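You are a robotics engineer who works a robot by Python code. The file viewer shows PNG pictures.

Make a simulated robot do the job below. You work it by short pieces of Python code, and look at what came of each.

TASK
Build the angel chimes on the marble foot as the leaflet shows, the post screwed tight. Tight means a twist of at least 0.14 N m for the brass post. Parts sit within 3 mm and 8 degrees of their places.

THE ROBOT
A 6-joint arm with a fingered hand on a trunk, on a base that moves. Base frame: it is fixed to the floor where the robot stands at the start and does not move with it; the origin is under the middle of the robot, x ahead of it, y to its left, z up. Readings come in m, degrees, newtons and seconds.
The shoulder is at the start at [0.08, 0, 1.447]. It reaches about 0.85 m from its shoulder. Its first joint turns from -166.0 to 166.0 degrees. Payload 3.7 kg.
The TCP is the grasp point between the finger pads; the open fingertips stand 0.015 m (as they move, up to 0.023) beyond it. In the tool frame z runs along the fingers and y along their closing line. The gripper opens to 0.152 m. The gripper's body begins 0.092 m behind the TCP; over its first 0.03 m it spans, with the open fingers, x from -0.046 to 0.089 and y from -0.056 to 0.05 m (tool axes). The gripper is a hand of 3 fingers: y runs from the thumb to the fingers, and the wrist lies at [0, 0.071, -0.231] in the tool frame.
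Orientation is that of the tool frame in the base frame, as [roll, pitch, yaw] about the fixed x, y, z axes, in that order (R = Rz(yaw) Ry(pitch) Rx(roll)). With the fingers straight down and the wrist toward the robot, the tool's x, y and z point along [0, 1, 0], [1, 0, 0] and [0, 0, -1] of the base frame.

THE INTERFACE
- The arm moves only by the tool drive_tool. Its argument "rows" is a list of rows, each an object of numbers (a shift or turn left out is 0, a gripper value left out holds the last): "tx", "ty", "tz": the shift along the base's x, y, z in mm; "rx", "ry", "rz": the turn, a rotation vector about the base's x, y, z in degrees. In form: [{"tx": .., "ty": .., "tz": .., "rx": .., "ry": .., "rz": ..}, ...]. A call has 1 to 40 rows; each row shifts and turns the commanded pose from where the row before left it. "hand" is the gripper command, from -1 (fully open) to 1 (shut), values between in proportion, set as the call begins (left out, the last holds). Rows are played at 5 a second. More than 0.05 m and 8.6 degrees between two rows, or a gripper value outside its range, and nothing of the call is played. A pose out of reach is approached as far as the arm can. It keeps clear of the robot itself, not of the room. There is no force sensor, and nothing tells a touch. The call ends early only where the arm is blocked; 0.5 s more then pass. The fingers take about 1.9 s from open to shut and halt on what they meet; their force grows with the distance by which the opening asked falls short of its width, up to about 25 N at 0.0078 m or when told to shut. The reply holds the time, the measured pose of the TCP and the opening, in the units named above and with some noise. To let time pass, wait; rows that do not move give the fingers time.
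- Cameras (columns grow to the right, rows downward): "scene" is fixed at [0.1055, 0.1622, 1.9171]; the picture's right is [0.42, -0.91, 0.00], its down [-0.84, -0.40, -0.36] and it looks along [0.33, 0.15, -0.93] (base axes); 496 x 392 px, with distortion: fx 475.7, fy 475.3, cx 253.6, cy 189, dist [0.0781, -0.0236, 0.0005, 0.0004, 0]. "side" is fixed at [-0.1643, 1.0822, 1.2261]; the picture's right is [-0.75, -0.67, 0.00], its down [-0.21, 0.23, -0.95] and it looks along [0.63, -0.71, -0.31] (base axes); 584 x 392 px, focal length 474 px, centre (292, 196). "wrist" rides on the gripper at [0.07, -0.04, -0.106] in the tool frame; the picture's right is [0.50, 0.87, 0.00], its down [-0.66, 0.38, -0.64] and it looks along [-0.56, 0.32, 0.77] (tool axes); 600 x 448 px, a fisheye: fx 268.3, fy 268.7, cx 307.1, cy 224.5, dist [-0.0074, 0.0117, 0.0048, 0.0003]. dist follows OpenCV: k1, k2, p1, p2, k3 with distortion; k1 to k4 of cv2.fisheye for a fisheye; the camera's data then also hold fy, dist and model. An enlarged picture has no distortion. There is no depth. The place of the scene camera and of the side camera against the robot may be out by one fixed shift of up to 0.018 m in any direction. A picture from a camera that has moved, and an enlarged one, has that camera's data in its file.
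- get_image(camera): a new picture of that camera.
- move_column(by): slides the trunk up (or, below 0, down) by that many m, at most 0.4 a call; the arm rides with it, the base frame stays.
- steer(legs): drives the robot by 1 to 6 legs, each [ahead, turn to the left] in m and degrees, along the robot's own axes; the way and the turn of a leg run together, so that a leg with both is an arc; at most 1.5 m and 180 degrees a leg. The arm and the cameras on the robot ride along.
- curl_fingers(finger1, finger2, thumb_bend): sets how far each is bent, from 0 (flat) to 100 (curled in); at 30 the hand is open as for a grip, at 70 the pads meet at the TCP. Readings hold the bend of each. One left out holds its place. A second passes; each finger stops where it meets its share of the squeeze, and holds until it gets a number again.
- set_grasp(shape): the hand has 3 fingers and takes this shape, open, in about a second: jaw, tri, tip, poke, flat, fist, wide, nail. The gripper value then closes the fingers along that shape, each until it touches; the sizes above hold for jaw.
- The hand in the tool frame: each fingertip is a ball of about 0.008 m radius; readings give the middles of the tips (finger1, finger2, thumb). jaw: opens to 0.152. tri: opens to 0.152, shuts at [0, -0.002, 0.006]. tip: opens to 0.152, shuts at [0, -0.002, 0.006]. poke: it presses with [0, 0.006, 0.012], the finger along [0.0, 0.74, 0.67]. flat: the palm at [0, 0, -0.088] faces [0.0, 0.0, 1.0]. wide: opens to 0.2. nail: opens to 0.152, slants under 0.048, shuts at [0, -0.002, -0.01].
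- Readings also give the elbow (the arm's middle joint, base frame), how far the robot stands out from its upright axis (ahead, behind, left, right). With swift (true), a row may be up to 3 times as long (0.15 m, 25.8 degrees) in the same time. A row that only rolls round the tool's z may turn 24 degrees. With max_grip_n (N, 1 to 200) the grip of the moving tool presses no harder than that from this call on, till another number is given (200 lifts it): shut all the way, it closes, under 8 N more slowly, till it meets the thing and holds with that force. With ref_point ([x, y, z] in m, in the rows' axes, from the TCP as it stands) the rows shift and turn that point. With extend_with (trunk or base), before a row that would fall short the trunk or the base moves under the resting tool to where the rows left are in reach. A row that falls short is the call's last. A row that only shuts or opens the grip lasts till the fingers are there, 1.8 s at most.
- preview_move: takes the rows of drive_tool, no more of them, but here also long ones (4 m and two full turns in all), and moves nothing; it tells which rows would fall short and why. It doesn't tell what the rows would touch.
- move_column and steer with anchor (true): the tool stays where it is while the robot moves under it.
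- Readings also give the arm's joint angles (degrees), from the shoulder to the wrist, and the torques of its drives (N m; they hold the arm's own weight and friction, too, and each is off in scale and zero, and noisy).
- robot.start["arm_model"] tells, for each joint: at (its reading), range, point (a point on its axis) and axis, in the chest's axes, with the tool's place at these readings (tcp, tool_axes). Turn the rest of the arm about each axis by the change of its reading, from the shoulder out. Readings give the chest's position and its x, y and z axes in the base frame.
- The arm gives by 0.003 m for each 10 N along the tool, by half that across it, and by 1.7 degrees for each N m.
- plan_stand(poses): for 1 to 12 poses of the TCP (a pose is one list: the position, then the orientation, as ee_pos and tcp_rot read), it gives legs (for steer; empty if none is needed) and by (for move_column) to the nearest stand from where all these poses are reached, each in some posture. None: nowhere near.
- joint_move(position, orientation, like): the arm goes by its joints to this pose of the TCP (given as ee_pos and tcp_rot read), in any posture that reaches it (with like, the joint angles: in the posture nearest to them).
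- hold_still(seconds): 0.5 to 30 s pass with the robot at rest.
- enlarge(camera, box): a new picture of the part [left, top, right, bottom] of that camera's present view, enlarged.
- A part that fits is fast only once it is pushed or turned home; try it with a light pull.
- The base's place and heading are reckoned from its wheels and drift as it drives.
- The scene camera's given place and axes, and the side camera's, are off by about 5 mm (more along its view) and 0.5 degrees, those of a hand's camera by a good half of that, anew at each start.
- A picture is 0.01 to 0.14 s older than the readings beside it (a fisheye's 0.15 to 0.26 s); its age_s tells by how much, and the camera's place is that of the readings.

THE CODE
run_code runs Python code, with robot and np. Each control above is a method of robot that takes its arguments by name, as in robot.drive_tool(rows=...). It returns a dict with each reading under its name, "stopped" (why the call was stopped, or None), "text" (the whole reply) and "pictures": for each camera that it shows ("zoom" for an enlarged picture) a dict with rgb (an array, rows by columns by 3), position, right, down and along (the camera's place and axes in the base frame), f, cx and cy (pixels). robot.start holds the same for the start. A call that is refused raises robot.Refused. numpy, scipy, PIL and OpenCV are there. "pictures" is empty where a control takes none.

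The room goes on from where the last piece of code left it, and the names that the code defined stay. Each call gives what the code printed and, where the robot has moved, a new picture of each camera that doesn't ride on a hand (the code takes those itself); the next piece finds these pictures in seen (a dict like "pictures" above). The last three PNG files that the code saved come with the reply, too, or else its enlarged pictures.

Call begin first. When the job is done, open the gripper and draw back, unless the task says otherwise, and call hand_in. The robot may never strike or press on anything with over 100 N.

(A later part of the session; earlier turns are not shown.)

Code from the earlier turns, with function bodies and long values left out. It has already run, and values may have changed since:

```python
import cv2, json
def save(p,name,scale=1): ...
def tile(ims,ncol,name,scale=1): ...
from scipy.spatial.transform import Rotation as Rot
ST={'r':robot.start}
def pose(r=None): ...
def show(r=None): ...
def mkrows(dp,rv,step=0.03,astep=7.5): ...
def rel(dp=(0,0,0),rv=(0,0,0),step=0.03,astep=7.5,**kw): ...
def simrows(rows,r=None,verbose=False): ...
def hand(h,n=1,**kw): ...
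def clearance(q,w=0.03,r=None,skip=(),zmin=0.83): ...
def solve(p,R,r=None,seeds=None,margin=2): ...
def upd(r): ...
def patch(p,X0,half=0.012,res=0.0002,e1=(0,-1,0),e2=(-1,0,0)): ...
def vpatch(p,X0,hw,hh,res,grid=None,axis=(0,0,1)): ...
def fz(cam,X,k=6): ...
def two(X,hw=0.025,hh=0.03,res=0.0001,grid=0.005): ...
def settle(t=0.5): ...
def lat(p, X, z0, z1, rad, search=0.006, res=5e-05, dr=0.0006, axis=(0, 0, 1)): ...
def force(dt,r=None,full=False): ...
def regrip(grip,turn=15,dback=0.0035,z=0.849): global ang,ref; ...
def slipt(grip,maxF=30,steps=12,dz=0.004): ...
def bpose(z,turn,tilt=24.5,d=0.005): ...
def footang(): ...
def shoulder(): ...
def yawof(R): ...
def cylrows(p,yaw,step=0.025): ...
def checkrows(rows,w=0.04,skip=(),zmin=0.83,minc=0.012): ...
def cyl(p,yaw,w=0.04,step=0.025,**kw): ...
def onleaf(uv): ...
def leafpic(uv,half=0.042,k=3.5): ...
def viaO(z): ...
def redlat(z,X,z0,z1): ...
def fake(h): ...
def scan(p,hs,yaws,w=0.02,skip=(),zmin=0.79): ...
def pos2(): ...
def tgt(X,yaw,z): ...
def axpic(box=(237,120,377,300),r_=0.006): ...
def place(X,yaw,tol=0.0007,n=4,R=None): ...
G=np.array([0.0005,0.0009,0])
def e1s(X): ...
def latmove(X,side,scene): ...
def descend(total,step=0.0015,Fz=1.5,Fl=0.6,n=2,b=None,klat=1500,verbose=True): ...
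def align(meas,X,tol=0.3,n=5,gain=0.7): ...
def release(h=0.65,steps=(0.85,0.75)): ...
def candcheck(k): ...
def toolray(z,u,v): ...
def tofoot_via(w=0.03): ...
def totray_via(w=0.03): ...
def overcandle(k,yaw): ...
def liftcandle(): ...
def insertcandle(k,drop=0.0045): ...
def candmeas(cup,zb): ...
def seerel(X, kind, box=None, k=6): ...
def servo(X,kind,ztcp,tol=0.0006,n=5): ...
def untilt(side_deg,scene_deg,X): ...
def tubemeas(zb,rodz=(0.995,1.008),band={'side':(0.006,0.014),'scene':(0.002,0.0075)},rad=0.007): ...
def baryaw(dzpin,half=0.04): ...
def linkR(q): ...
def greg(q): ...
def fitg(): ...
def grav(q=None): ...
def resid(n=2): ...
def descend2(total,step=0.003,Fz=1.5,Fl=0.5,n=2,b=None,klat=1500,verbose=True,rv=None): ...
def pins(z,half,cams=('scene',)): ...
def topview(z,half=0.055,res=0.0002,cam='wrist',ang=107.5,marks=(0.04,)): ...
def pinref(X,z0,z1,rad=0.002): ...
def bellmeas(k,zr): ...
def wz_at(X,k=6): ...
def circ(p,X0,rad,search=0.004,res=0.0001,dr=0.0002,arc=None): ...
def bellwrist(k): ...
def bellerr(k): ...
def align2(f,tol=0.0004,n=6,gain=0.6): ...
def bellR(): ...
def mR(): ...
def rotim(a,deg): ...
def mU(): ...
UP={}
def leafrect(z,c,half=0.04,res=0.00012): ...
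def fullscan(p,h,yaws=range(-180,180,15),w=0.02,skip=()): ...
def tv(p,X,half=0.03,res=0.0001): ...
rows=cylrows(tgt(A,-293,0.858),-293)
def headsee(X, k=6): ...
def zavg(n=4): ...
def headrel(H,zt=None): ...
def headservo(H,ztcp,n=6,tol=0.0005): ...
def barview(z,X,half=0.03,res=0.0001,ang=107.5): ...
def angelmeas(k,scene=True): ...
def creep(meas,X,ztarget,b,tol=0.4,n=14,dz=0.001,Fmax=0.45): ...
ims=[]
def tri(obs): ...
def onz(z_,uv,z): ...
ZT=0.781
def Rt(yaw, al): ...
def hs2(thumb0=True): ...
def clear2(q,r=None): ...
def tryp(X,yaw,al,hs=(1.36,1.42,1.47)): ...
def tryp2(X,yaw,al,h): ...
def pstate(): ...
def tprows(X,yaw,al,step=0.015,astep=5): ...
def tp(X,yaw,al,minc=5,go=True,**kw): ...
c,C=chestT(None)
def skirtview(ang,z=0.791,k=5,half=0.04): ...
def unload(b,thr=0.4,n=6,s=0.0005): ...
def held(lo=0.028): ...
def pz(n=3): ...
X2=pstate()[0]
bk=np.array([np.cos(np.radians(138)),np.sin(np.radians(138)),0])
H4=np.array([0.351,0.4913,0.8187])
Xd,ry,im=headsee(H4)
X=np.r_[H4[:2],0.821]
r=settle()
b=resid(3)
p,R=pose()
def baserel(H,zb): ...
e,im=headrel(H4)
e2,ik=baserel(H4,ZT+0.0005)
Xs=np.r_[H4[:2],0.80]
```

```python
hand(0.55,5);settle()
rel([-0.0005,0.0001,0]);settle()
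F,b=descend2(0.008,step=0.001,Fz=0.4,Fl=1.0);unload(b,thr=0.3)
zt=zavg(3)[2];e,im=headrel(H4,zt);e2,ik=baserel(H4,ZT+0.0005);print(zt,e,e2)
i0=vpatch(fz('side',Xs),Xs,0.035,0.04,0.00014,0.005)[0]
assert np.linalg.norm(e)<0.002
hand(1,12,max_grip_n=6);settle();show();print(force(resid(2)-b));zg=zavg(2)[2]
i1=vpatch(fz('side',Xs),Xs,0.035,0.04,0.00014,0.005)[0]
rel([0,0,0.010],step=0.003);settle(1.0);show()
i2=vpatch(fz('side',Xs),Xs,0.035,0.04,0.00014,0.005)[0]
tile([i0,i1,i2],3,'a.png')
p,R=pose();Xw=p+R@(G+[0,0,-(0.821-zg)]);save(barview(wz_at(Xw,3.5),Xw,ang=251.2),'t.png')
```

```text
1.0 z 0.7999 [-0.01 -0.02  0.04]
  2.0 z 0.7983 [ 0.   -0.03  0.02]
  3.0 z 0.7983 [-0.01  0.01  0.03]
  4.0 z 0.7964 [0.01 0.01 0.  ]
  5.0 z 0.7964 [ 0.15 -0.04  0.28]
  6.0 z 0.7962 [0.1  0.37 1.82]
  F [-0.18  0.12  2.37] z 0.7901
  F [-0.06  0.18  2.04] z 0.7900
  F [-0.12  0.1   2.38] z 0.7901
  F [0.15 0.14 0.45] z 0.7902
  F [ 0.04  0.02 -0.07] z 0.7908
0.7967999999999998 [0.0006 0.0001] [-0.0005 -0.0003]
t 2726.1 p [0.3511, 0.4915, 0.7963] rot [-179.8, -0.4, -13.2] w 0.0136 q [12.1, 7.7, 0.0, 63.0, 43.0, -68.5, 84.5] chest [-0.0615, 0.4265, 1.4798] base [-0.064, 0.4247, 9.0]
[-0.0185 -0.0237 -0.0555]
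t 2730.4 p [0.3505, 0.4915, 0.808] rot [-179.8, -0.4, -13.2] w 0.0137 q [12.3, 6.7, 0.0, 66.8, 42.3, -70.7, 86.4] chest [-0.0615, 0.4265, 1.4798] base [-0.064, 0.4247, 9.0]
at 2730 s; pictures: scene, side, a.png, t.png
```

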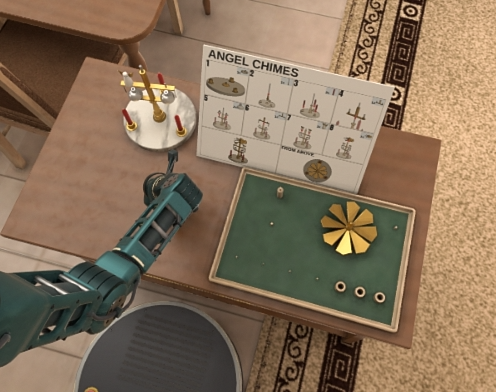

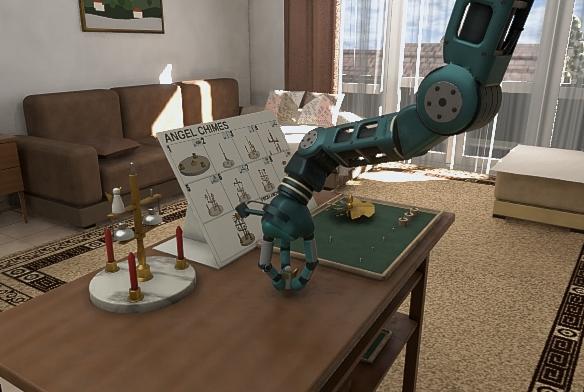

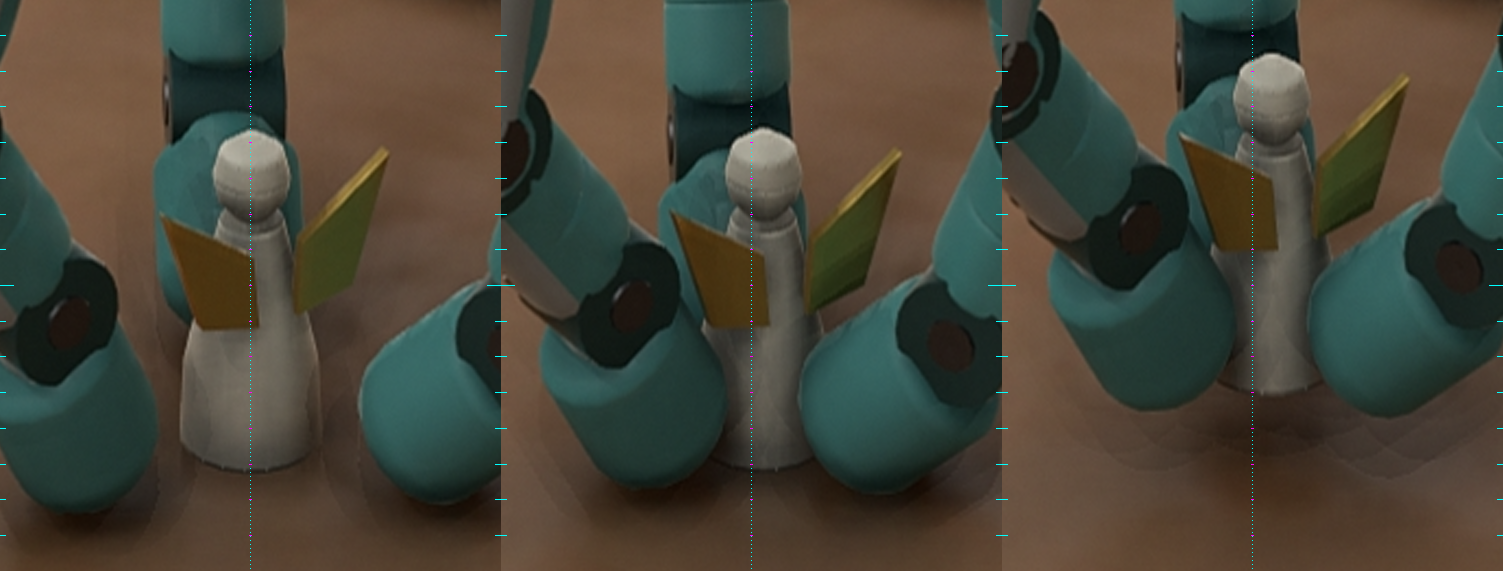

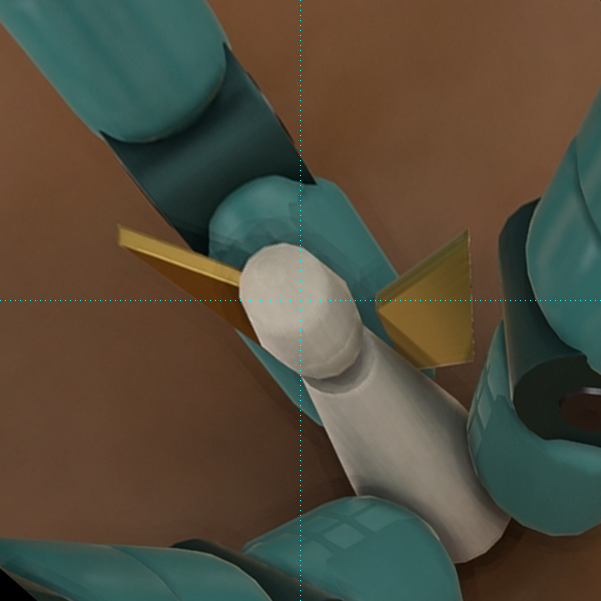

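```python
LA=0.0156
def held3(lo=0.012):
    w=ST['r']['gripper_width'];print('   w %.1f'%(w*1000),pose()[0].round(4));assert w>lo,'lost'
def inhand():
    p,R=pose();z=wz_at(p+R@[0,0,-0.005],3.5);return patch(z,p+R@(G+[0,0,-0.0245]),0.04,0.00015,R[:,0],R[:,1])[0]
IH0=inhand()
print(cyl([0.362,0.49,0.815],50,w=0.02,zmin=0.785,step=0.01));held3()
print(cyl([0.365,0.49,0.815],130,w=0.02,zmin=0.785,step=0.01));held3()
print(cyl([0.40,0.49,0.82],200,w=0.02,zmin=0.785,step=0.01));held3()
for by in(-0.06,-0.06,-0.045):
    upd(robot.move_column(by=by,anchor=True));settle();held3()
show();tile([IH0,inhand()],2,'a.png')
```

```text
Traceback (most recent call last):
  File "code194", line 7, in <module>
    print(cyl([0.362,0.49,0.815],50,w=0.02,zmin=0.785,step=0.01));held3()
          ~~~^^^^^^^^^^^^^^^^^^^^^^^^^^^^^^^^^^^^^^^^^^^^^^^^^^^
  File "code73", line 28, in cyl
    rows=cylrows(p,yaw,step);c=checkrows(rows,w,**kw);play(rows+[{}]*2);settle(0.7);return c
                               ~~~~~~~~~^^^^^^^^^^^^^
  File "code73", line 21, in checkrows
    o=simrows(rows)
  File "code9", line 11, in simrows
    q,ok=ik(C.T@(p-c)-off,C.T@R,q)
         ~~^^^^^^^^^^^^^^^^^^^^^^^
TypeError: 'numpy.ndarray' object is not callable
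at 2730 s; pictures: 4872_zoom.png
```

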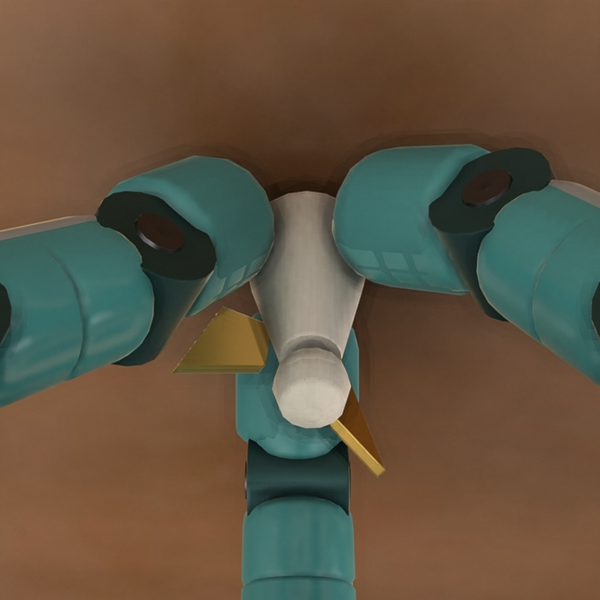

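```python
import linecache,ast
found=[]
for fn in list(linecache.cache):
    if fn.startswith('code'):
        src=''.join(linecache.getlines(fn))
        try:tree=ast.parse(src)
        except Exception:continue
        for nd in tree.body:
            if isinstance(nd,ast.FunctionDef):found.append((int(fn[4:]),nd.name,ast.get_source_segment(src,nd)))
found.sort(key=lambda t:t[0]);last={n:s for _,n,s in found}
broken=[n for n in last if not callable(globals().get(n))];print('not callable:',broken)
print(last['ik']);exec(last['ik'],globals())
print(simrows([{'tz':1}])[0])
```

```text
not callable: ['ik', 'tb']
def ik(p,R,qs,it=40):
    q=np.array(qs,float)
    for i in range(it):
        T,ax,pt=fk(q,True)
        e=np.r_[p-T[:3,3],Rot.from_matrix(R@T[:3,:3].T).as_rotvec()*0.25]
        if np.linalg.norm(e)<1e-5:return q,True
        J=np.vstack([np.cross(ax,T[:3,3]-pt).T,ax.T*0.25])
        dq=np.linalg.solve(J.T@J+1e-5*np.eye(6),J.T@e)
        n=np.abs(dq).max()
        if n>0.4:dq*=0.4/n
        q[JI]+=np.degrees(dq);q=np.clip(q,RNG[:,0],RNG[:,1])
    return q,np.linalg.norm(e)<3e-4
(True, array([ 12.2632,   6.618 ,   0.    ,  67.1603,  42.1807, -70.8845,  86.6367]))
at 2730 s; pictures: none, as the robot has not moved
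```

```python
print(cyl([0.362,0.49,0.815],50,w=0.02,zmin=0.785,step=0.01,minc=0.004));held3()
print(cyl([0.365,0.49,0.815],130,w=0.02,zmin=0.785,step=0.01,minc=0.004));held3()
print(cyl([0.40,0.49,0.82],200,w=0.02,zmin=0.785,step=0.01,minc=0.004));held3()
for by in(-0.06,-0.06,-0.045):
    upd(robot.move_column(by=by,anchor=True));settle();held3()
show();tile([IH0,inhand()],2,'a.png')
```

```text
Traceback (most recent call last):
  File "code196", line 1, in <module>
    print(cyl([0.362,0.49,0.815],50,w=0.02,zmin=0.785,step=0.01,minc=0.004));held3()
          ~~~^^^^^^^^^^^^^^^^^^^^^^^^^^^^^^^^^^^^^^^^^^^^^^^^^^^^^^^^^^^^^^
  File "code73", line 28, in cyl
    rows=cylrows(p,yaw,step);c=checkrows(rows,w,**kw);play(rows+[{}]*2);settle(0.7);return c
                               ~~~~~~~~~^^^^^^^^^^^^^
  File "code73", line 25, in checkrows
    if c[0]<minc:raise Exception('clearance %s'%(c,))
                 ^^^^^^^^^^^^^^^^^^^^^^^^^^^^^^^^^^^^
Exception: clearance (np.float64(0.002691399560926122), 'z')
at 2730 s; pictures: none, as the robot has not moved
```

```python
rel([0,0,0.008],step=0.004);settle();held3()
print(cyl([0.362,0.49,0.816],50,w=0.02,zmin=0.781,step=0.01,minc=0.006));held3()
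print(cyl([0.365,0.49,0.816],130,w=0.02,zmin=0.781,step=0.01,minc=0.006));held3()
print(cyl([0.40,0.49,0.82],200,w=0.02,zmin=0.781,step=0.01,minc=0.006));held3()
for by in(-0.06,-0.06,-0.045):
    upd(robot.move_column(by=by,anchor=True));settle();held3()
show();tile([IH0,inhand()],2,'a.png')
```

```text
w 13.7 [0.3514 0.4901 0.8154]
(np.float64(0.014815748244853544), 'z')
   w 14.4 [0.3612 0.4898 0.8161]
(np.float64(0.01507705887513544), 'z')
   w 14.4 [0.3654 0.4911 0.8165]
(np.float64(0.01617849537474514), 'z')
   w 14.2 [0.3999 0.4878 0.8194]
   w 14.3 [0.4006 0.4881 0.8195]
   w 14.0 [0.4005 0.4881 0.8194]
   w 14.3 [0.4009 0.4892 0.8196]
t 2749.2 p [0.4009, 0.4892, 0.8196] rot [179.9, 0.1, -160.0] w 0.0143 q [-8.8, 14.3, 0.0, 95.4, -41.3, -103.8, -104.3] chest [-0.0603, 0.4257, 1.3155] base [-0.064, 0.4247, 9.0]
at 2749 s; pictures: scene, side, a.png
```

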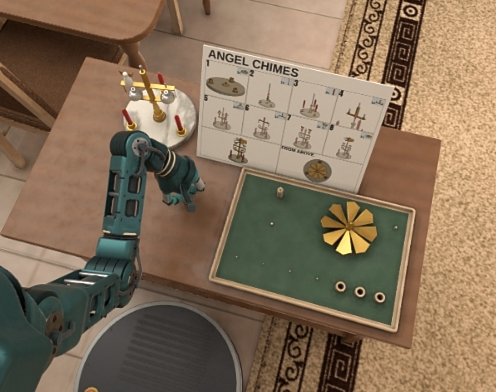

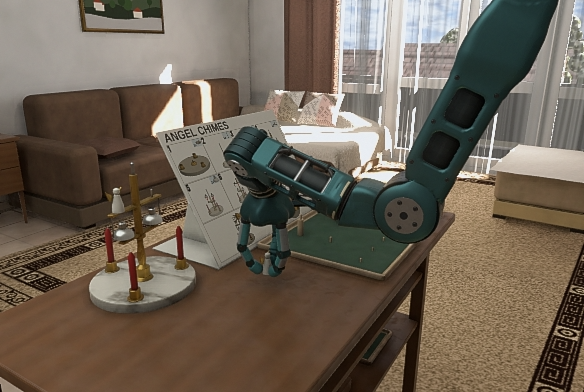

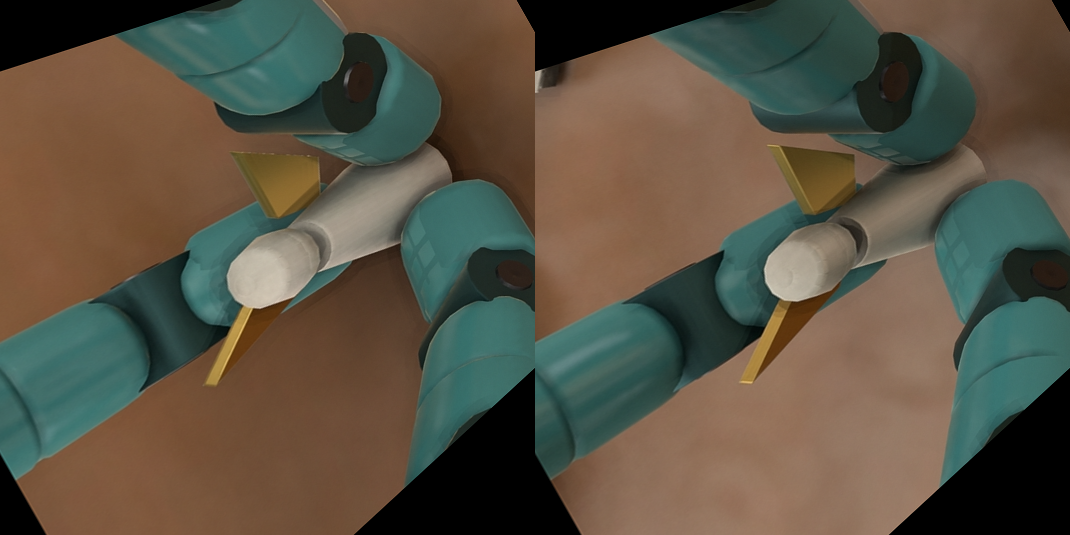

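```python
print(cyl([0.47,0.50,0.91],-150,w=0.02,zmin=0.781,step=0.012));held3()
print(cyl([0.53,0.53,0.985],-148,w=0.02,step=0.012));held3()
print(cyl([0.585,0.58,0.992],-154,w=0.02,step=0.012));held3()
print(cyl(tgt(UP['R'],-156,0.99),-156,w=0.02,step=0.01));held3();show()
tile(two(np.r_[UP['R'][:2],0.985],0.03,0.045,0.00012)+[inhand()],3,'a.png')
```

```text
(np.float64(0.026405621936862245), 'z')
   w 14.5 [0.4673 0.5011 0.9088]
(np.float64(0.05438567522188428), 'upbar')
   w 13.3 [0.5319 0.5276 0.9863]
(np.float64(0.02129841909009761), 'upbar')
   w 14.7 [0.5845 0.5801 0.9904]
(np.float64(0.020329701604604983), 'upbar')
   w 13.9 [0.581  0.6121 0.9918]
t 2761.4 p [0.581, 0.6121, 0.9918] rot [-179.8, 0.2, -155.9] w 0.0139 q [-14.8, 63.7, 0.0, 39.6, -40.8, -99.9, -98.5] chest [-0.0602, 0.4258, 1.3155] base [-0.064, 0.4247, 9.0]
at 2761 s; pictures: scene, side, a.png
```

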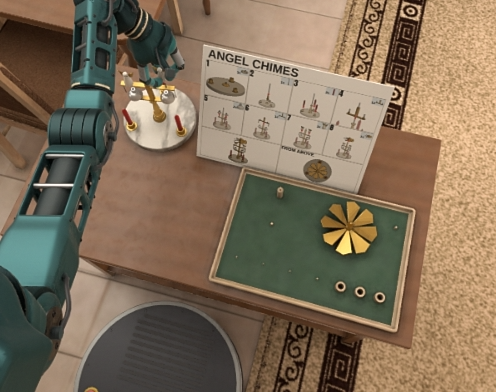

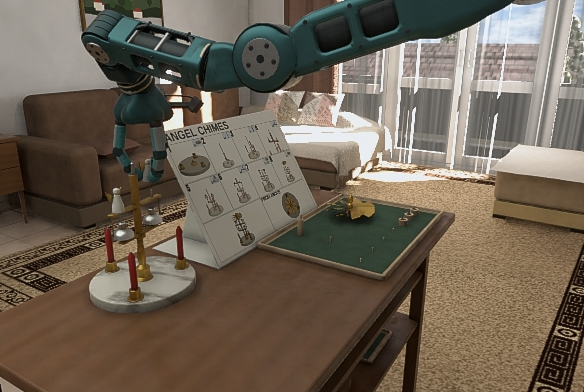

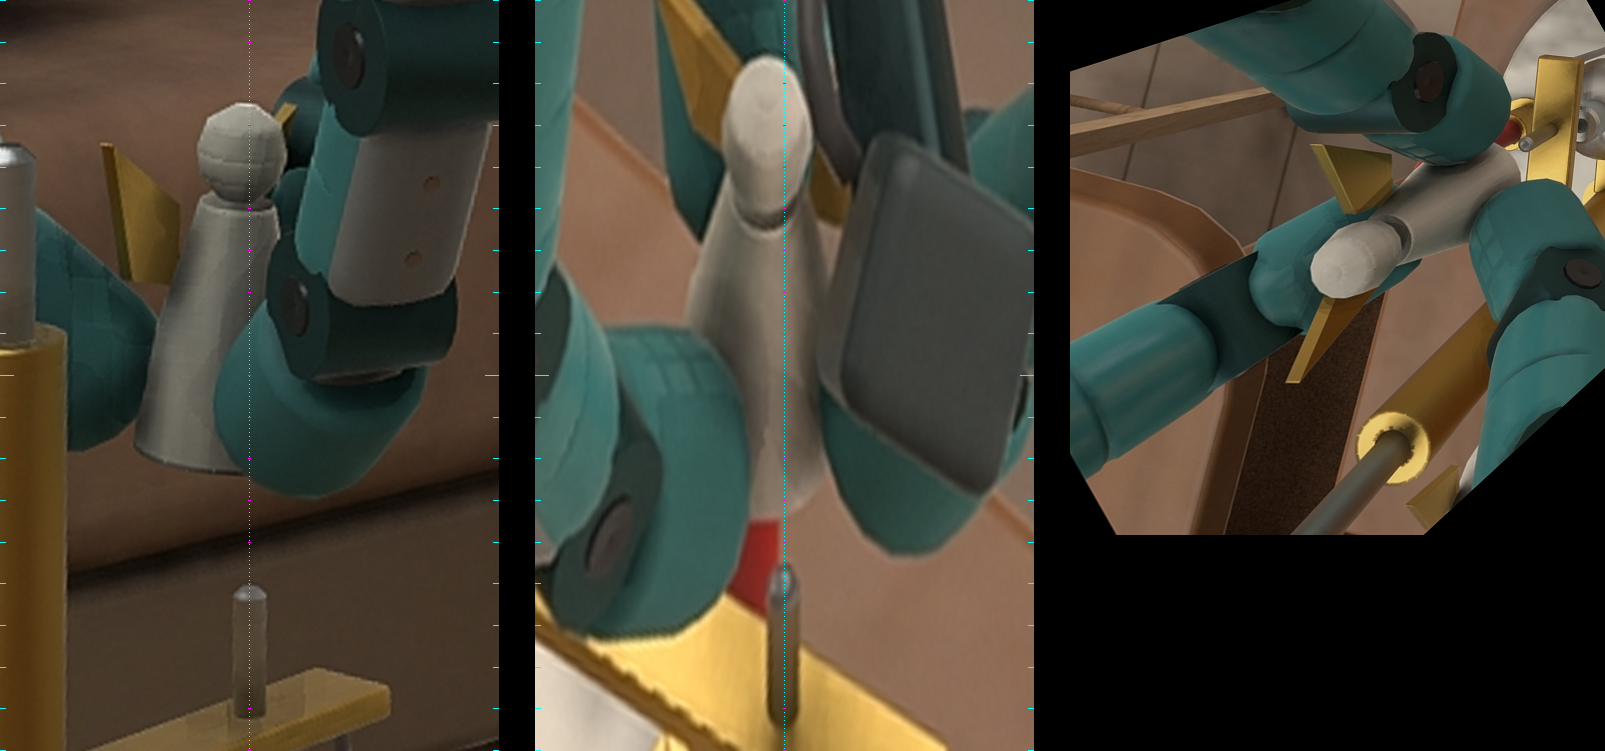

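```python
rv=untilt(4.7,0.5,UP['R']);d=latmove(UP['R'],3.9,2.0)*0.85;print(rv,d)
p,R=pose();rows=mkrows([d[0],d[1],-0.004],rv,0.003,2);c=checkrows(rows,0.02,minc=0.005);print(c)
rel([d[0],d[1],-0.004],rv,step=0.003,astep=2,ref_point=[0,0,-LA]);settle(0.6);held3();show()
def three(zc0=0.98):
    X=np.r_[UP['R'][:2],zc0];Z=[fz('side',X),fz('scene',X),wz_at(X,3)]
    return Z,[vpatch(z,X,0.025,0.045,0.0001,0.005)[0] for z in Z]
Z3,ims=three();tile(ims,3,'a.png')
```

```text
[-3.6349  3.0543  0.    ] [-0.001  -0.0033]
Traceback (most recent call last):
  File "code199", line 2, in <module>
    p,R=pose();rows=mkrows([d[0],d[1],-0.004],rv,0.003,2);c=checkrows(rows,0.02,minc=0.005);print(c)
                                                            ~~~~~~~~~^^^^^^^^^^^^^^^^^^^^^^
  File "code73", line 23, in checkrows
    if bad:raise Exception('IK fails at rows %s of %d: %s'%(bad,len(rows),o[bad[0]][1].round(0)))
           ^^^^^^^^^^^^^^^^^^^^^^^^^^^^^^^^^^^^^^^^^^^^^^^^^^^^^^^^^^^^^^^^^^^^^^^^^^^^^^^^^^^^^^
Exception: IK fails at rows [2] of 3: [-15.  74.   0.  16. -42. -93. -92.]
at 2761 s; pictures: none, as the robot has not moved
```

```python
Rg=Rot.from_rotvec(np.radians(rv)).as_matrix()@pose()[1]
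for h in(1.29,1.27,1.25,1.23):
    for z in(0.988,0.96):
        pg=np.r_[UP['R'][:2],z-LA]-Rg@(G+[0,0,LA]);r_=fake(h)
        print(h,z,[(q.round(0).astype(int).tolist(),np.round(clearance(q,0.02,r=r_,skip=('upbar',))[0]*1000),clearance(q,0.02,r=r_,skip=('upbar',))[1]) for q in solve(pg,Rg,r=r_,seeds=[[-15,68,0,35,-40,-100,-98]])])
```

```text
1.29 0.988 [([-15, 73, 0, 22, -43, -97, -96], np.float64(21.0), 'tube')]
1.29 0.96 []
1.27 0.988 [([-15, 73, 0, 26, -43, -101, -99], np.float64(21.0), 'tube')]
1.27 0.96 [([-15, 74, 0, 19, -42, -96, -94], np.float64(19.0), 'bellR')]
1.25 0.988 [([-15, 74, 0, 29, -44, -103, -101], np.float64(21.0), 'tube')]
1.25 0.96 [([-15, 73, 0, 25, -43, -100, -98], np.float64(19.0), 'bellR')]
1.23 0.988 [([-15, 76, 0, 30, -44, -105, -103], np.float64(21.0), 'tube')]
1.23 0.96 [([-15, 74, 0, 28, -43, -102, -100], np.float64(19.0), 'bellR')]
at 2761 s; pictures: none, as the robot has not moved
```

```python
upd(robot.move_column(by=-0.065,anchor=True));settle();held3()
rel([d[0],d[1],-0.004],rv,step=0.003,astep=2,ref_point=[0,0,-LA]);settle(0.6);held3();show()
def three(zc0=0.98):
    X=np.r_[UP['R'][:2],zc0];Z=[fz('side',X),fz('scene',X),wz_at(X,3)]
    return Z,[vpatch(z,X,0.025,0.045,0.0001,0.005)[0] for z in Z]
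Z3,ims=three();tile(ims,3,'a.png')
```

```text
w 13.6 [0.5823 0.6115 0.9927]
   w 14.2 [0.5829 0.6077 0.9885]
t 2765.4 p [0.5829, 0.6077, 0.9885] rot [-177.8, -4.3, -156.1] w 0.0142 q [-15.3, 75.2, 0.0, 25.9, -43.3, -101.8, -100.0] chest [-0.0609, 0.4251, 1.2532] base [-0.064, 0.4247, 9.0]
at 2765 s; pictures: scene, side, a.png
```

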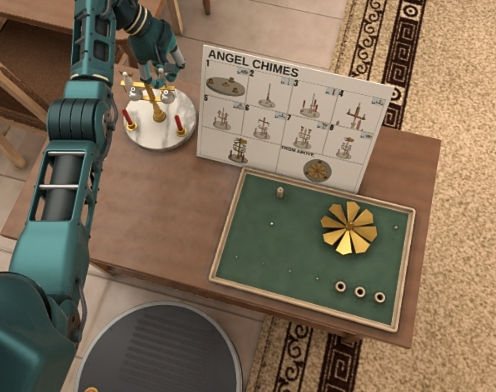

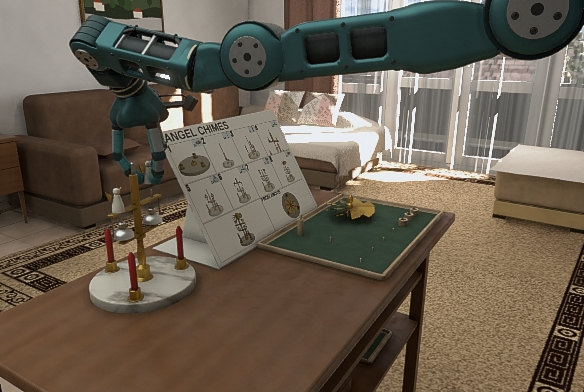

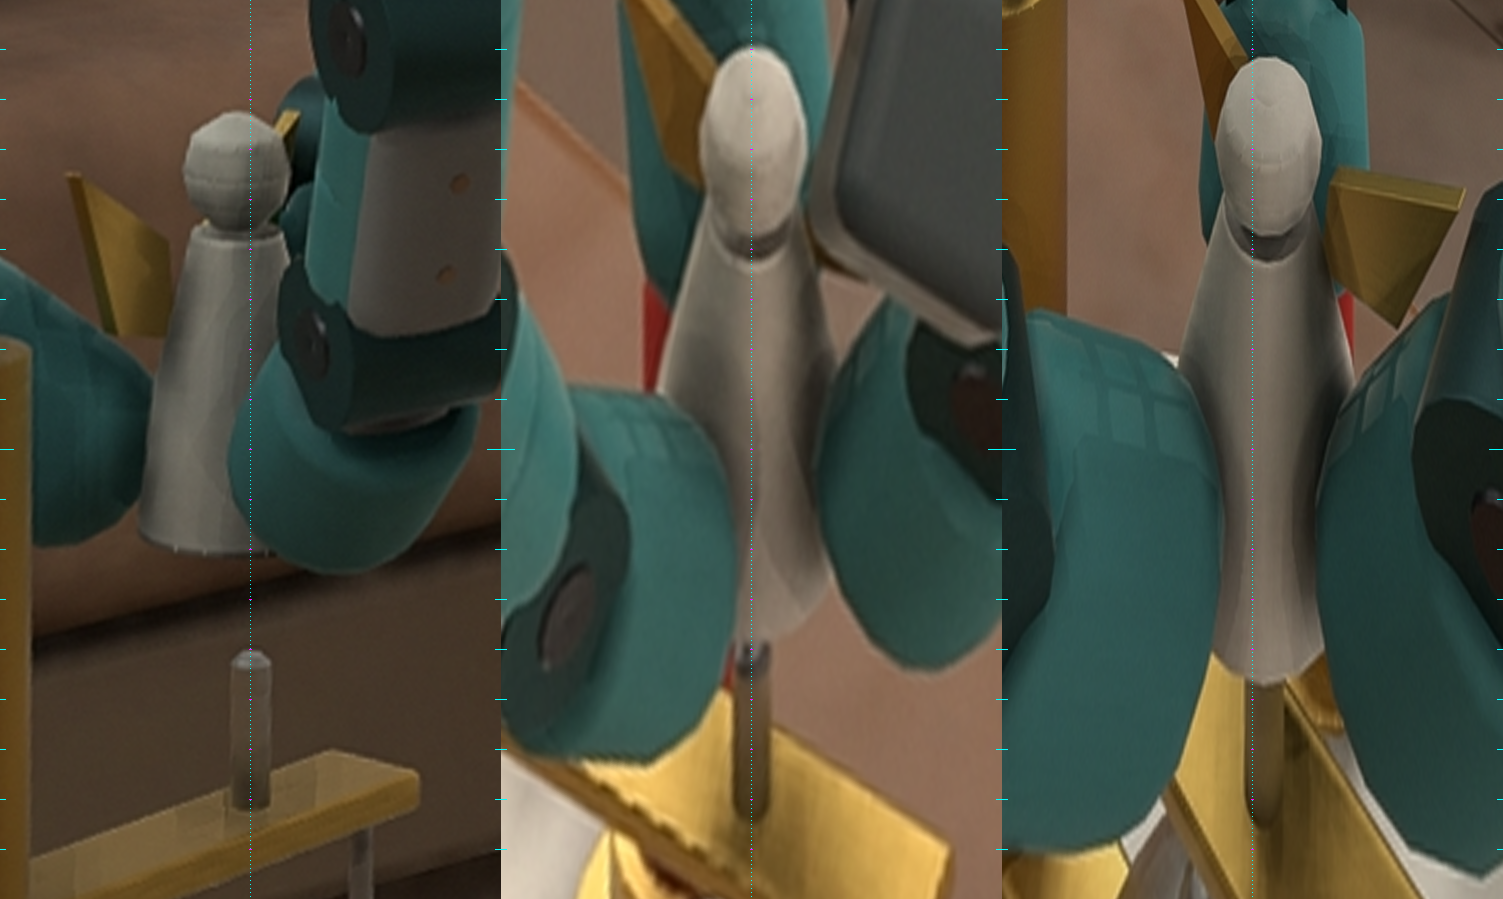

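```python
LA=0.017
def edge1(z,X,z0,z1,x0,search=0.003,res=0.00005):
    im,XX,e1_=vpatch(z,np.r_[X[:2],(z0+z1)/2],0.016,(z1-z0)/2,res)
    f=cv2.GaussianBlur(im.astype(np.float32),(0,0),2);g=np.sqrt(np.linalg.norm(np.gradient(np.log(f+15),axis=1),axis=2)).mean(0)
    xs=(np.arange(len(g))-len(g)//2)*res;m=np.abs(xs-x0)<search;return xs[m][g[m].argmax()]
def angel2meas():
    X=UP['R'];zb=pose()[0][2]-LA
    zs=fz('side',np.r_[X[:2],0.975]);zc_=fz('scene',np.r_[X[:2],0.975])
    hs_=lat(zs,X,zb+0.035,zb+0.038,0.0053,search=0.004,dr=0.0002)[0]
    bl=edge1(zs,X,zb+0.001,zb+0.0035,hs_-0.00985,search=0.0018)+0.00985
    pin=lat(zs,X,0.946,0.9495,0.002,search=0.003,dr=0.0002)[0]
    hc=lat(zc_,X,zb+0.037,zb+0.042,0.0053,search=0.003,dr=0.0002)[0]
    cc=lat(zc_,X,zb+0.0175,zb+0.0205,0.0081,search=0.003,dr=0.0003)[0]
    bc=cc+(cc-hc)*0.6
    print('side base %.2f head %.2f pin %.2f | scene head %.2f cone %.2f base %.2f'%tuple(1000*np.array([bl,hs_,pin,hc,cc,bc])))
    return np.array([bl-pin,bc])*1000,[vpatch(z,np.r_[X[:2],0.975],0.025,0.04,0.0001,0.005)[0] for z in(zs,zc_)]
d=latmove(UP['R'],1.25,0)*0.7
rel([d[0],d[1],-0.0075],step=0.004);settle(0.6);b=resid(4)
o,ims=angel2meas();show();tile(ims,2,'a.png')
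```

```text
side base 0.05 head 1.10 pin 0.15 | scene head -0.35 cone -1.30 base -1.87
t 2768.9 p [0.5813, 0.6073, 0.9796] rot [-177.8, -4.3, -156.1] w 0.0138 q [-15.3, 73.3, 0.0, 28.3, -43.4, -102.2, -100.4] chest [-0.0609, 0.4252, 1.2532] base [-0.064, 0.4247, 9.0]
at 2769 s; pictures: scene, side, a.png
```

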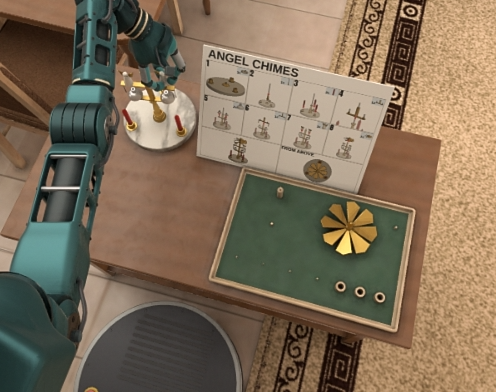

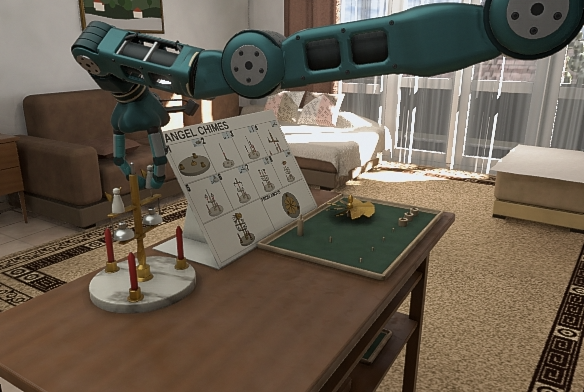

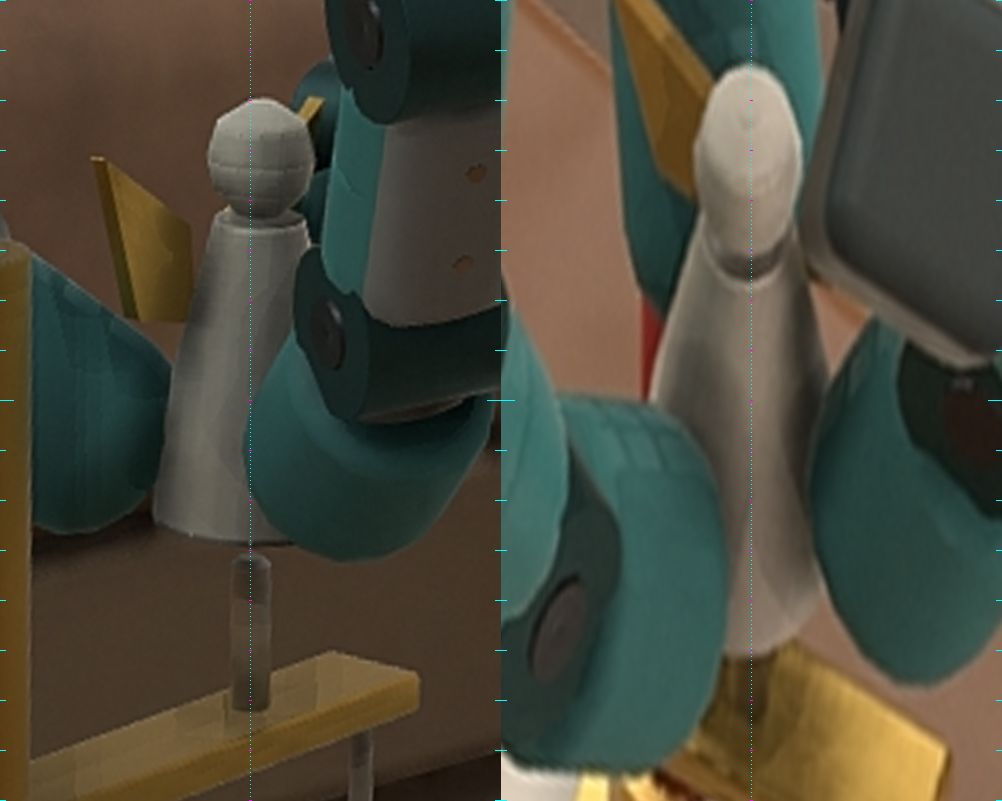

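```python
def creep2(meas,X,ztarget,b,tol=0.45,n=12,dz=0.0012,Fmax=0.7):
    for it in range(n):
        o,ims=meas();F=force(resid(1)-b);z=pose()[0][2];print('   z %.4f'%z,F.round(2))
        if F[2]>Fmax or z<ztarget:break
        d=latmove(X,-o[0],-o[1]);e=np.linalg.norm(d)*1000
        if e>tol:rel([d[0]*0.6,d[1]*0.6,0 if e>2*tol else -dz*0.4])
        else:rel([0,0,-dz])
    return o,ims,F
d=latmove(UP['R'],0.1,1.4)*0.7
rel([d[0],d[1],0],untilt(1.2,1.2,UP['R']),ref_point=[0,0,-LA]);settle(0.5)
o,ims,F=creep2(angel2meas,UP['R'],0.9725,b)
held3();show();tile(ims,2,'a.png')
```

```text
side base -0.45 head 0.80 pin 0.15 | scene head -0.25 cone -0.30 base -0.33
   z 0.9805 [-0.01 -0.04  0.01]
side base -0.40 head 1.25 pin 0.15 | scene head -0.15 cone -0.25 base -0.31
   z 0.9805 [-0.02 -0.01 -0.02]
side base -0.45 head 1.30 pin 0.15 | scene head 0.50 cone 0.15 base -0.06
   z 0.9796 [ 0.03 -0.02 -0.39]
side base 0.35 head 2.05 pin 0.15 | scene head 0.45 cone -0.35 base -0.83
   z 0.9780 [ 0.02 -0.07 -0.44]
side base 0.95 head 1.40 pin 0.15 | scene head 0.20 cone -0.05 base -0.20
   z 0.9769 [-0.07  0.15  0.29]
side base 0.05 head 1.80 pin 0.15 | scene head 1.40 cone 1.20 base 1.08
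   z 0.9783 [ 0.01  0.07 -0.1 ]
side base -0.50 head 1.25 pin 0.10 | scene head 0.20 cone 0.10 base 0.04
   z 0.9785 [ 0.    0.04 -0.07]
side base 0.25 head 2.00 pin 0.15 | scene head 1.40 cone 1.10 base 0.92
   z 0.9786 [-0.02  0.03 -0.06]
side base 0.05 head 1.85 pin 0.15 | scene head -2.55 cone -0.20 base 1.21
   z 0.9784 [ 0.04 -0.02 -0.29]
side base 0.25 head 1.90 pin 0.15 | scene head -1.20 cone -2.45 base -3.20
   z 0.9770 [-0.08 -0.02  0.01]
side base 0.25 head 1.80 pin 0.15 | scene head -2.45 cone -0.20 base 1.15
   z 0.9779 [0.04 0.15 0.23]
side base -0.00 head 1.50 pin 0.15 | scene head 0.50 cone -0.10 base -0.46
   z 0.9778 [-0.02  0.   -0.01]
   w 13.5 [0.5827 0.6065 0.9777]
t 2784.8 p [0.5827, 0.6065, 0.9777] rot [-176.3, -4.8, -156.2] w 0.0135 q [-15.8, 75.7, 0.0, 21.9, -44.4, -99.8, -97.8] chest [-0.0608, 0.4251, 1.2532] base [-0.064, 0.4247, 9.0]
at 2785 s; pictures: scene, side, a.png
```

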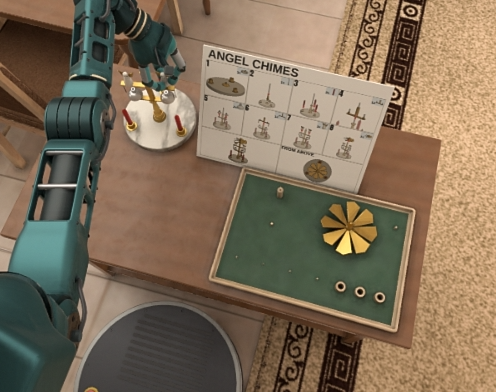

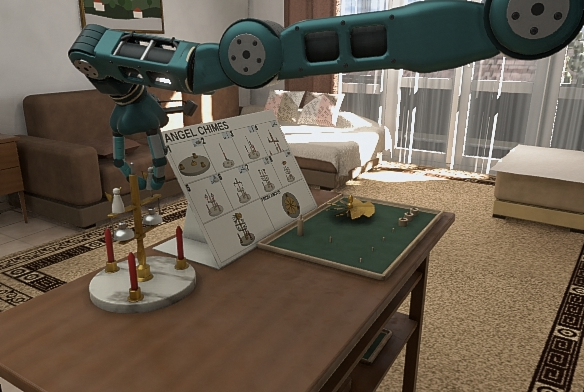

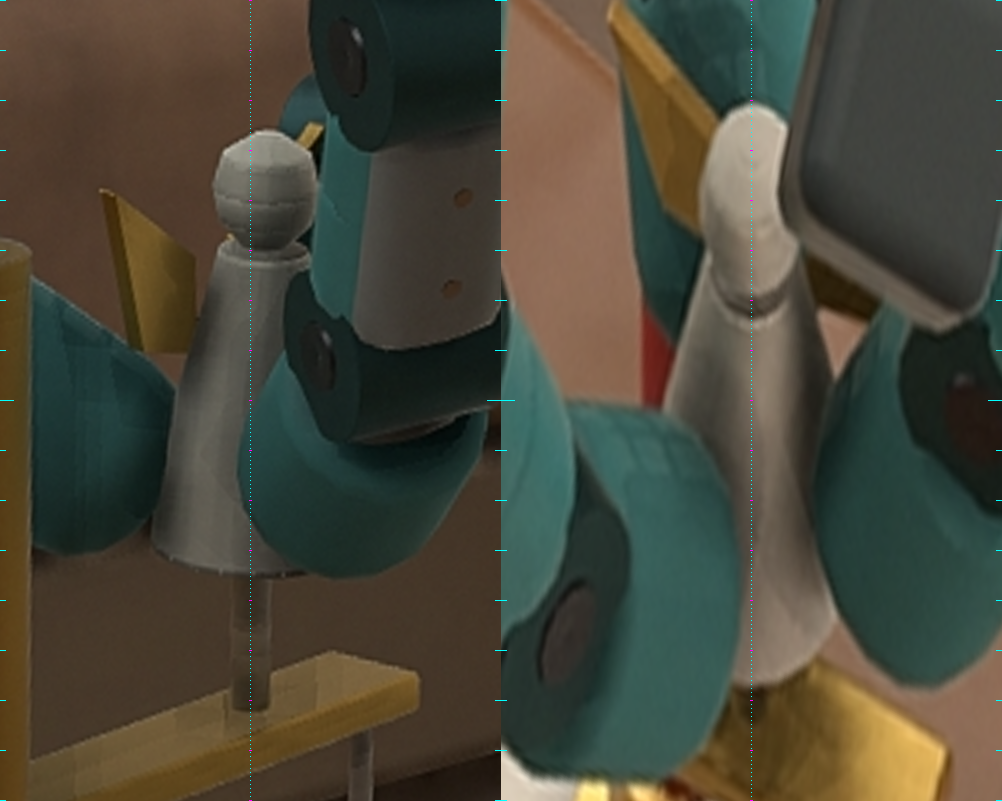

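```python
F,b=descend2(0.0065,step=0.0013,Fz=0.7,Fl=0.3,b=b,n=1)
o,ims=angel2meas();held3();tile(ims,2,'a.png')
```

```text
1.3 z 0.9760 [-0.14  0.2   0.59]
  2.6 z 0.9736 [-0.07  0.22 -0.16]
  3.9 z 0.9728 [-0.12  0.21  0.01]
  5.2 z 0.9705 [ 0.01 -0.03 -0.02]
  6.5 z 0.9706 [-0.09  0.32  0.11]
side base 0.90 head 2.50 pin 0.65 | scene head 0.85 cone -2.95 base -5.23
   w 14.0 [0.5805 0.6067 0.9706]
at 2793 s; pictures: scene, side, a.png
```

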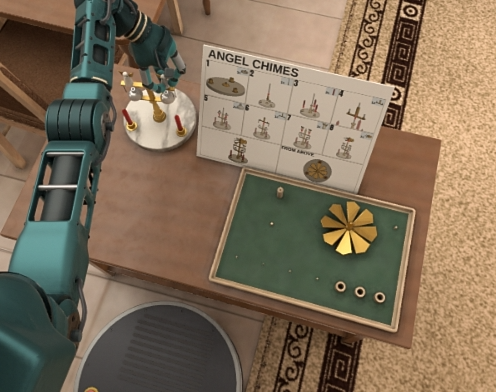

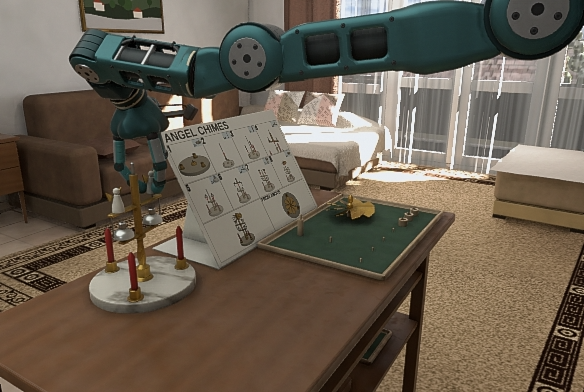

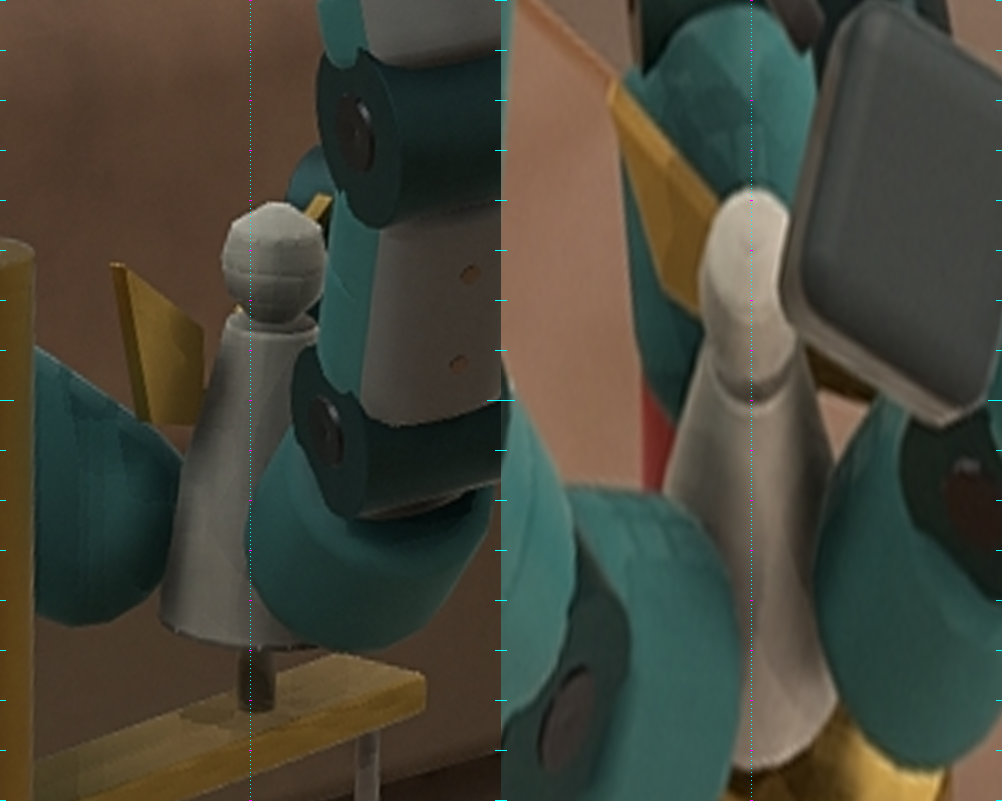

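```python
F,b=descend2(0.0095,step=0.0013,Fz=0.8,Fl=0.3,b=b,n=1);show()
X=np.r_[UP['R'][:2],0.965]
p,R=pose();Xw=np.r_[(p+R@(G+[0,0,-0.023]))[:2],0.9835]
tile(two(X,0.025,0.04,0.0001)+[barview(wz_at(Xw,3.5),Xw)],3,'a.png')
save(topview(0.9445,cam='scene',half=0.075,marks=(0.044,0.065)),'t.png')
```

```text
1.3 z 0.9706 [-0.05  0.19 -0.06]
  2.6 z 0.9683 [-0.03  0.14  0.03]
  3.9 z 0.9676 [-0.03  0.17  0.05]
  5.2 z 0.9656 [0.02 0.05 0.01]
  6.5 z 0.9657 [ 0.09 -0.05 -0.07]
  7.8 z 0.9626 [-0.01  0.07  0.1 ]
  9.1 z 0.9620 [-0.04  0.08  0.24]
  9.5 z 0.9612 [-0.18  0.7   0.2 ]
t 2807.3 p [0.5823, 0.6079, 0.9612] rot [-176.3, -4.8, -156.3] w 0.0144 q [-15.8, 75.2, 0.0, 20.1, -44.2, -98.1, -96.2] chest [-0.0611, 0.4252, 1.2503] base [-0.064, 0.4247, 9.0]
at 2807 s; pictures: scene, side, a.png, t.png
```

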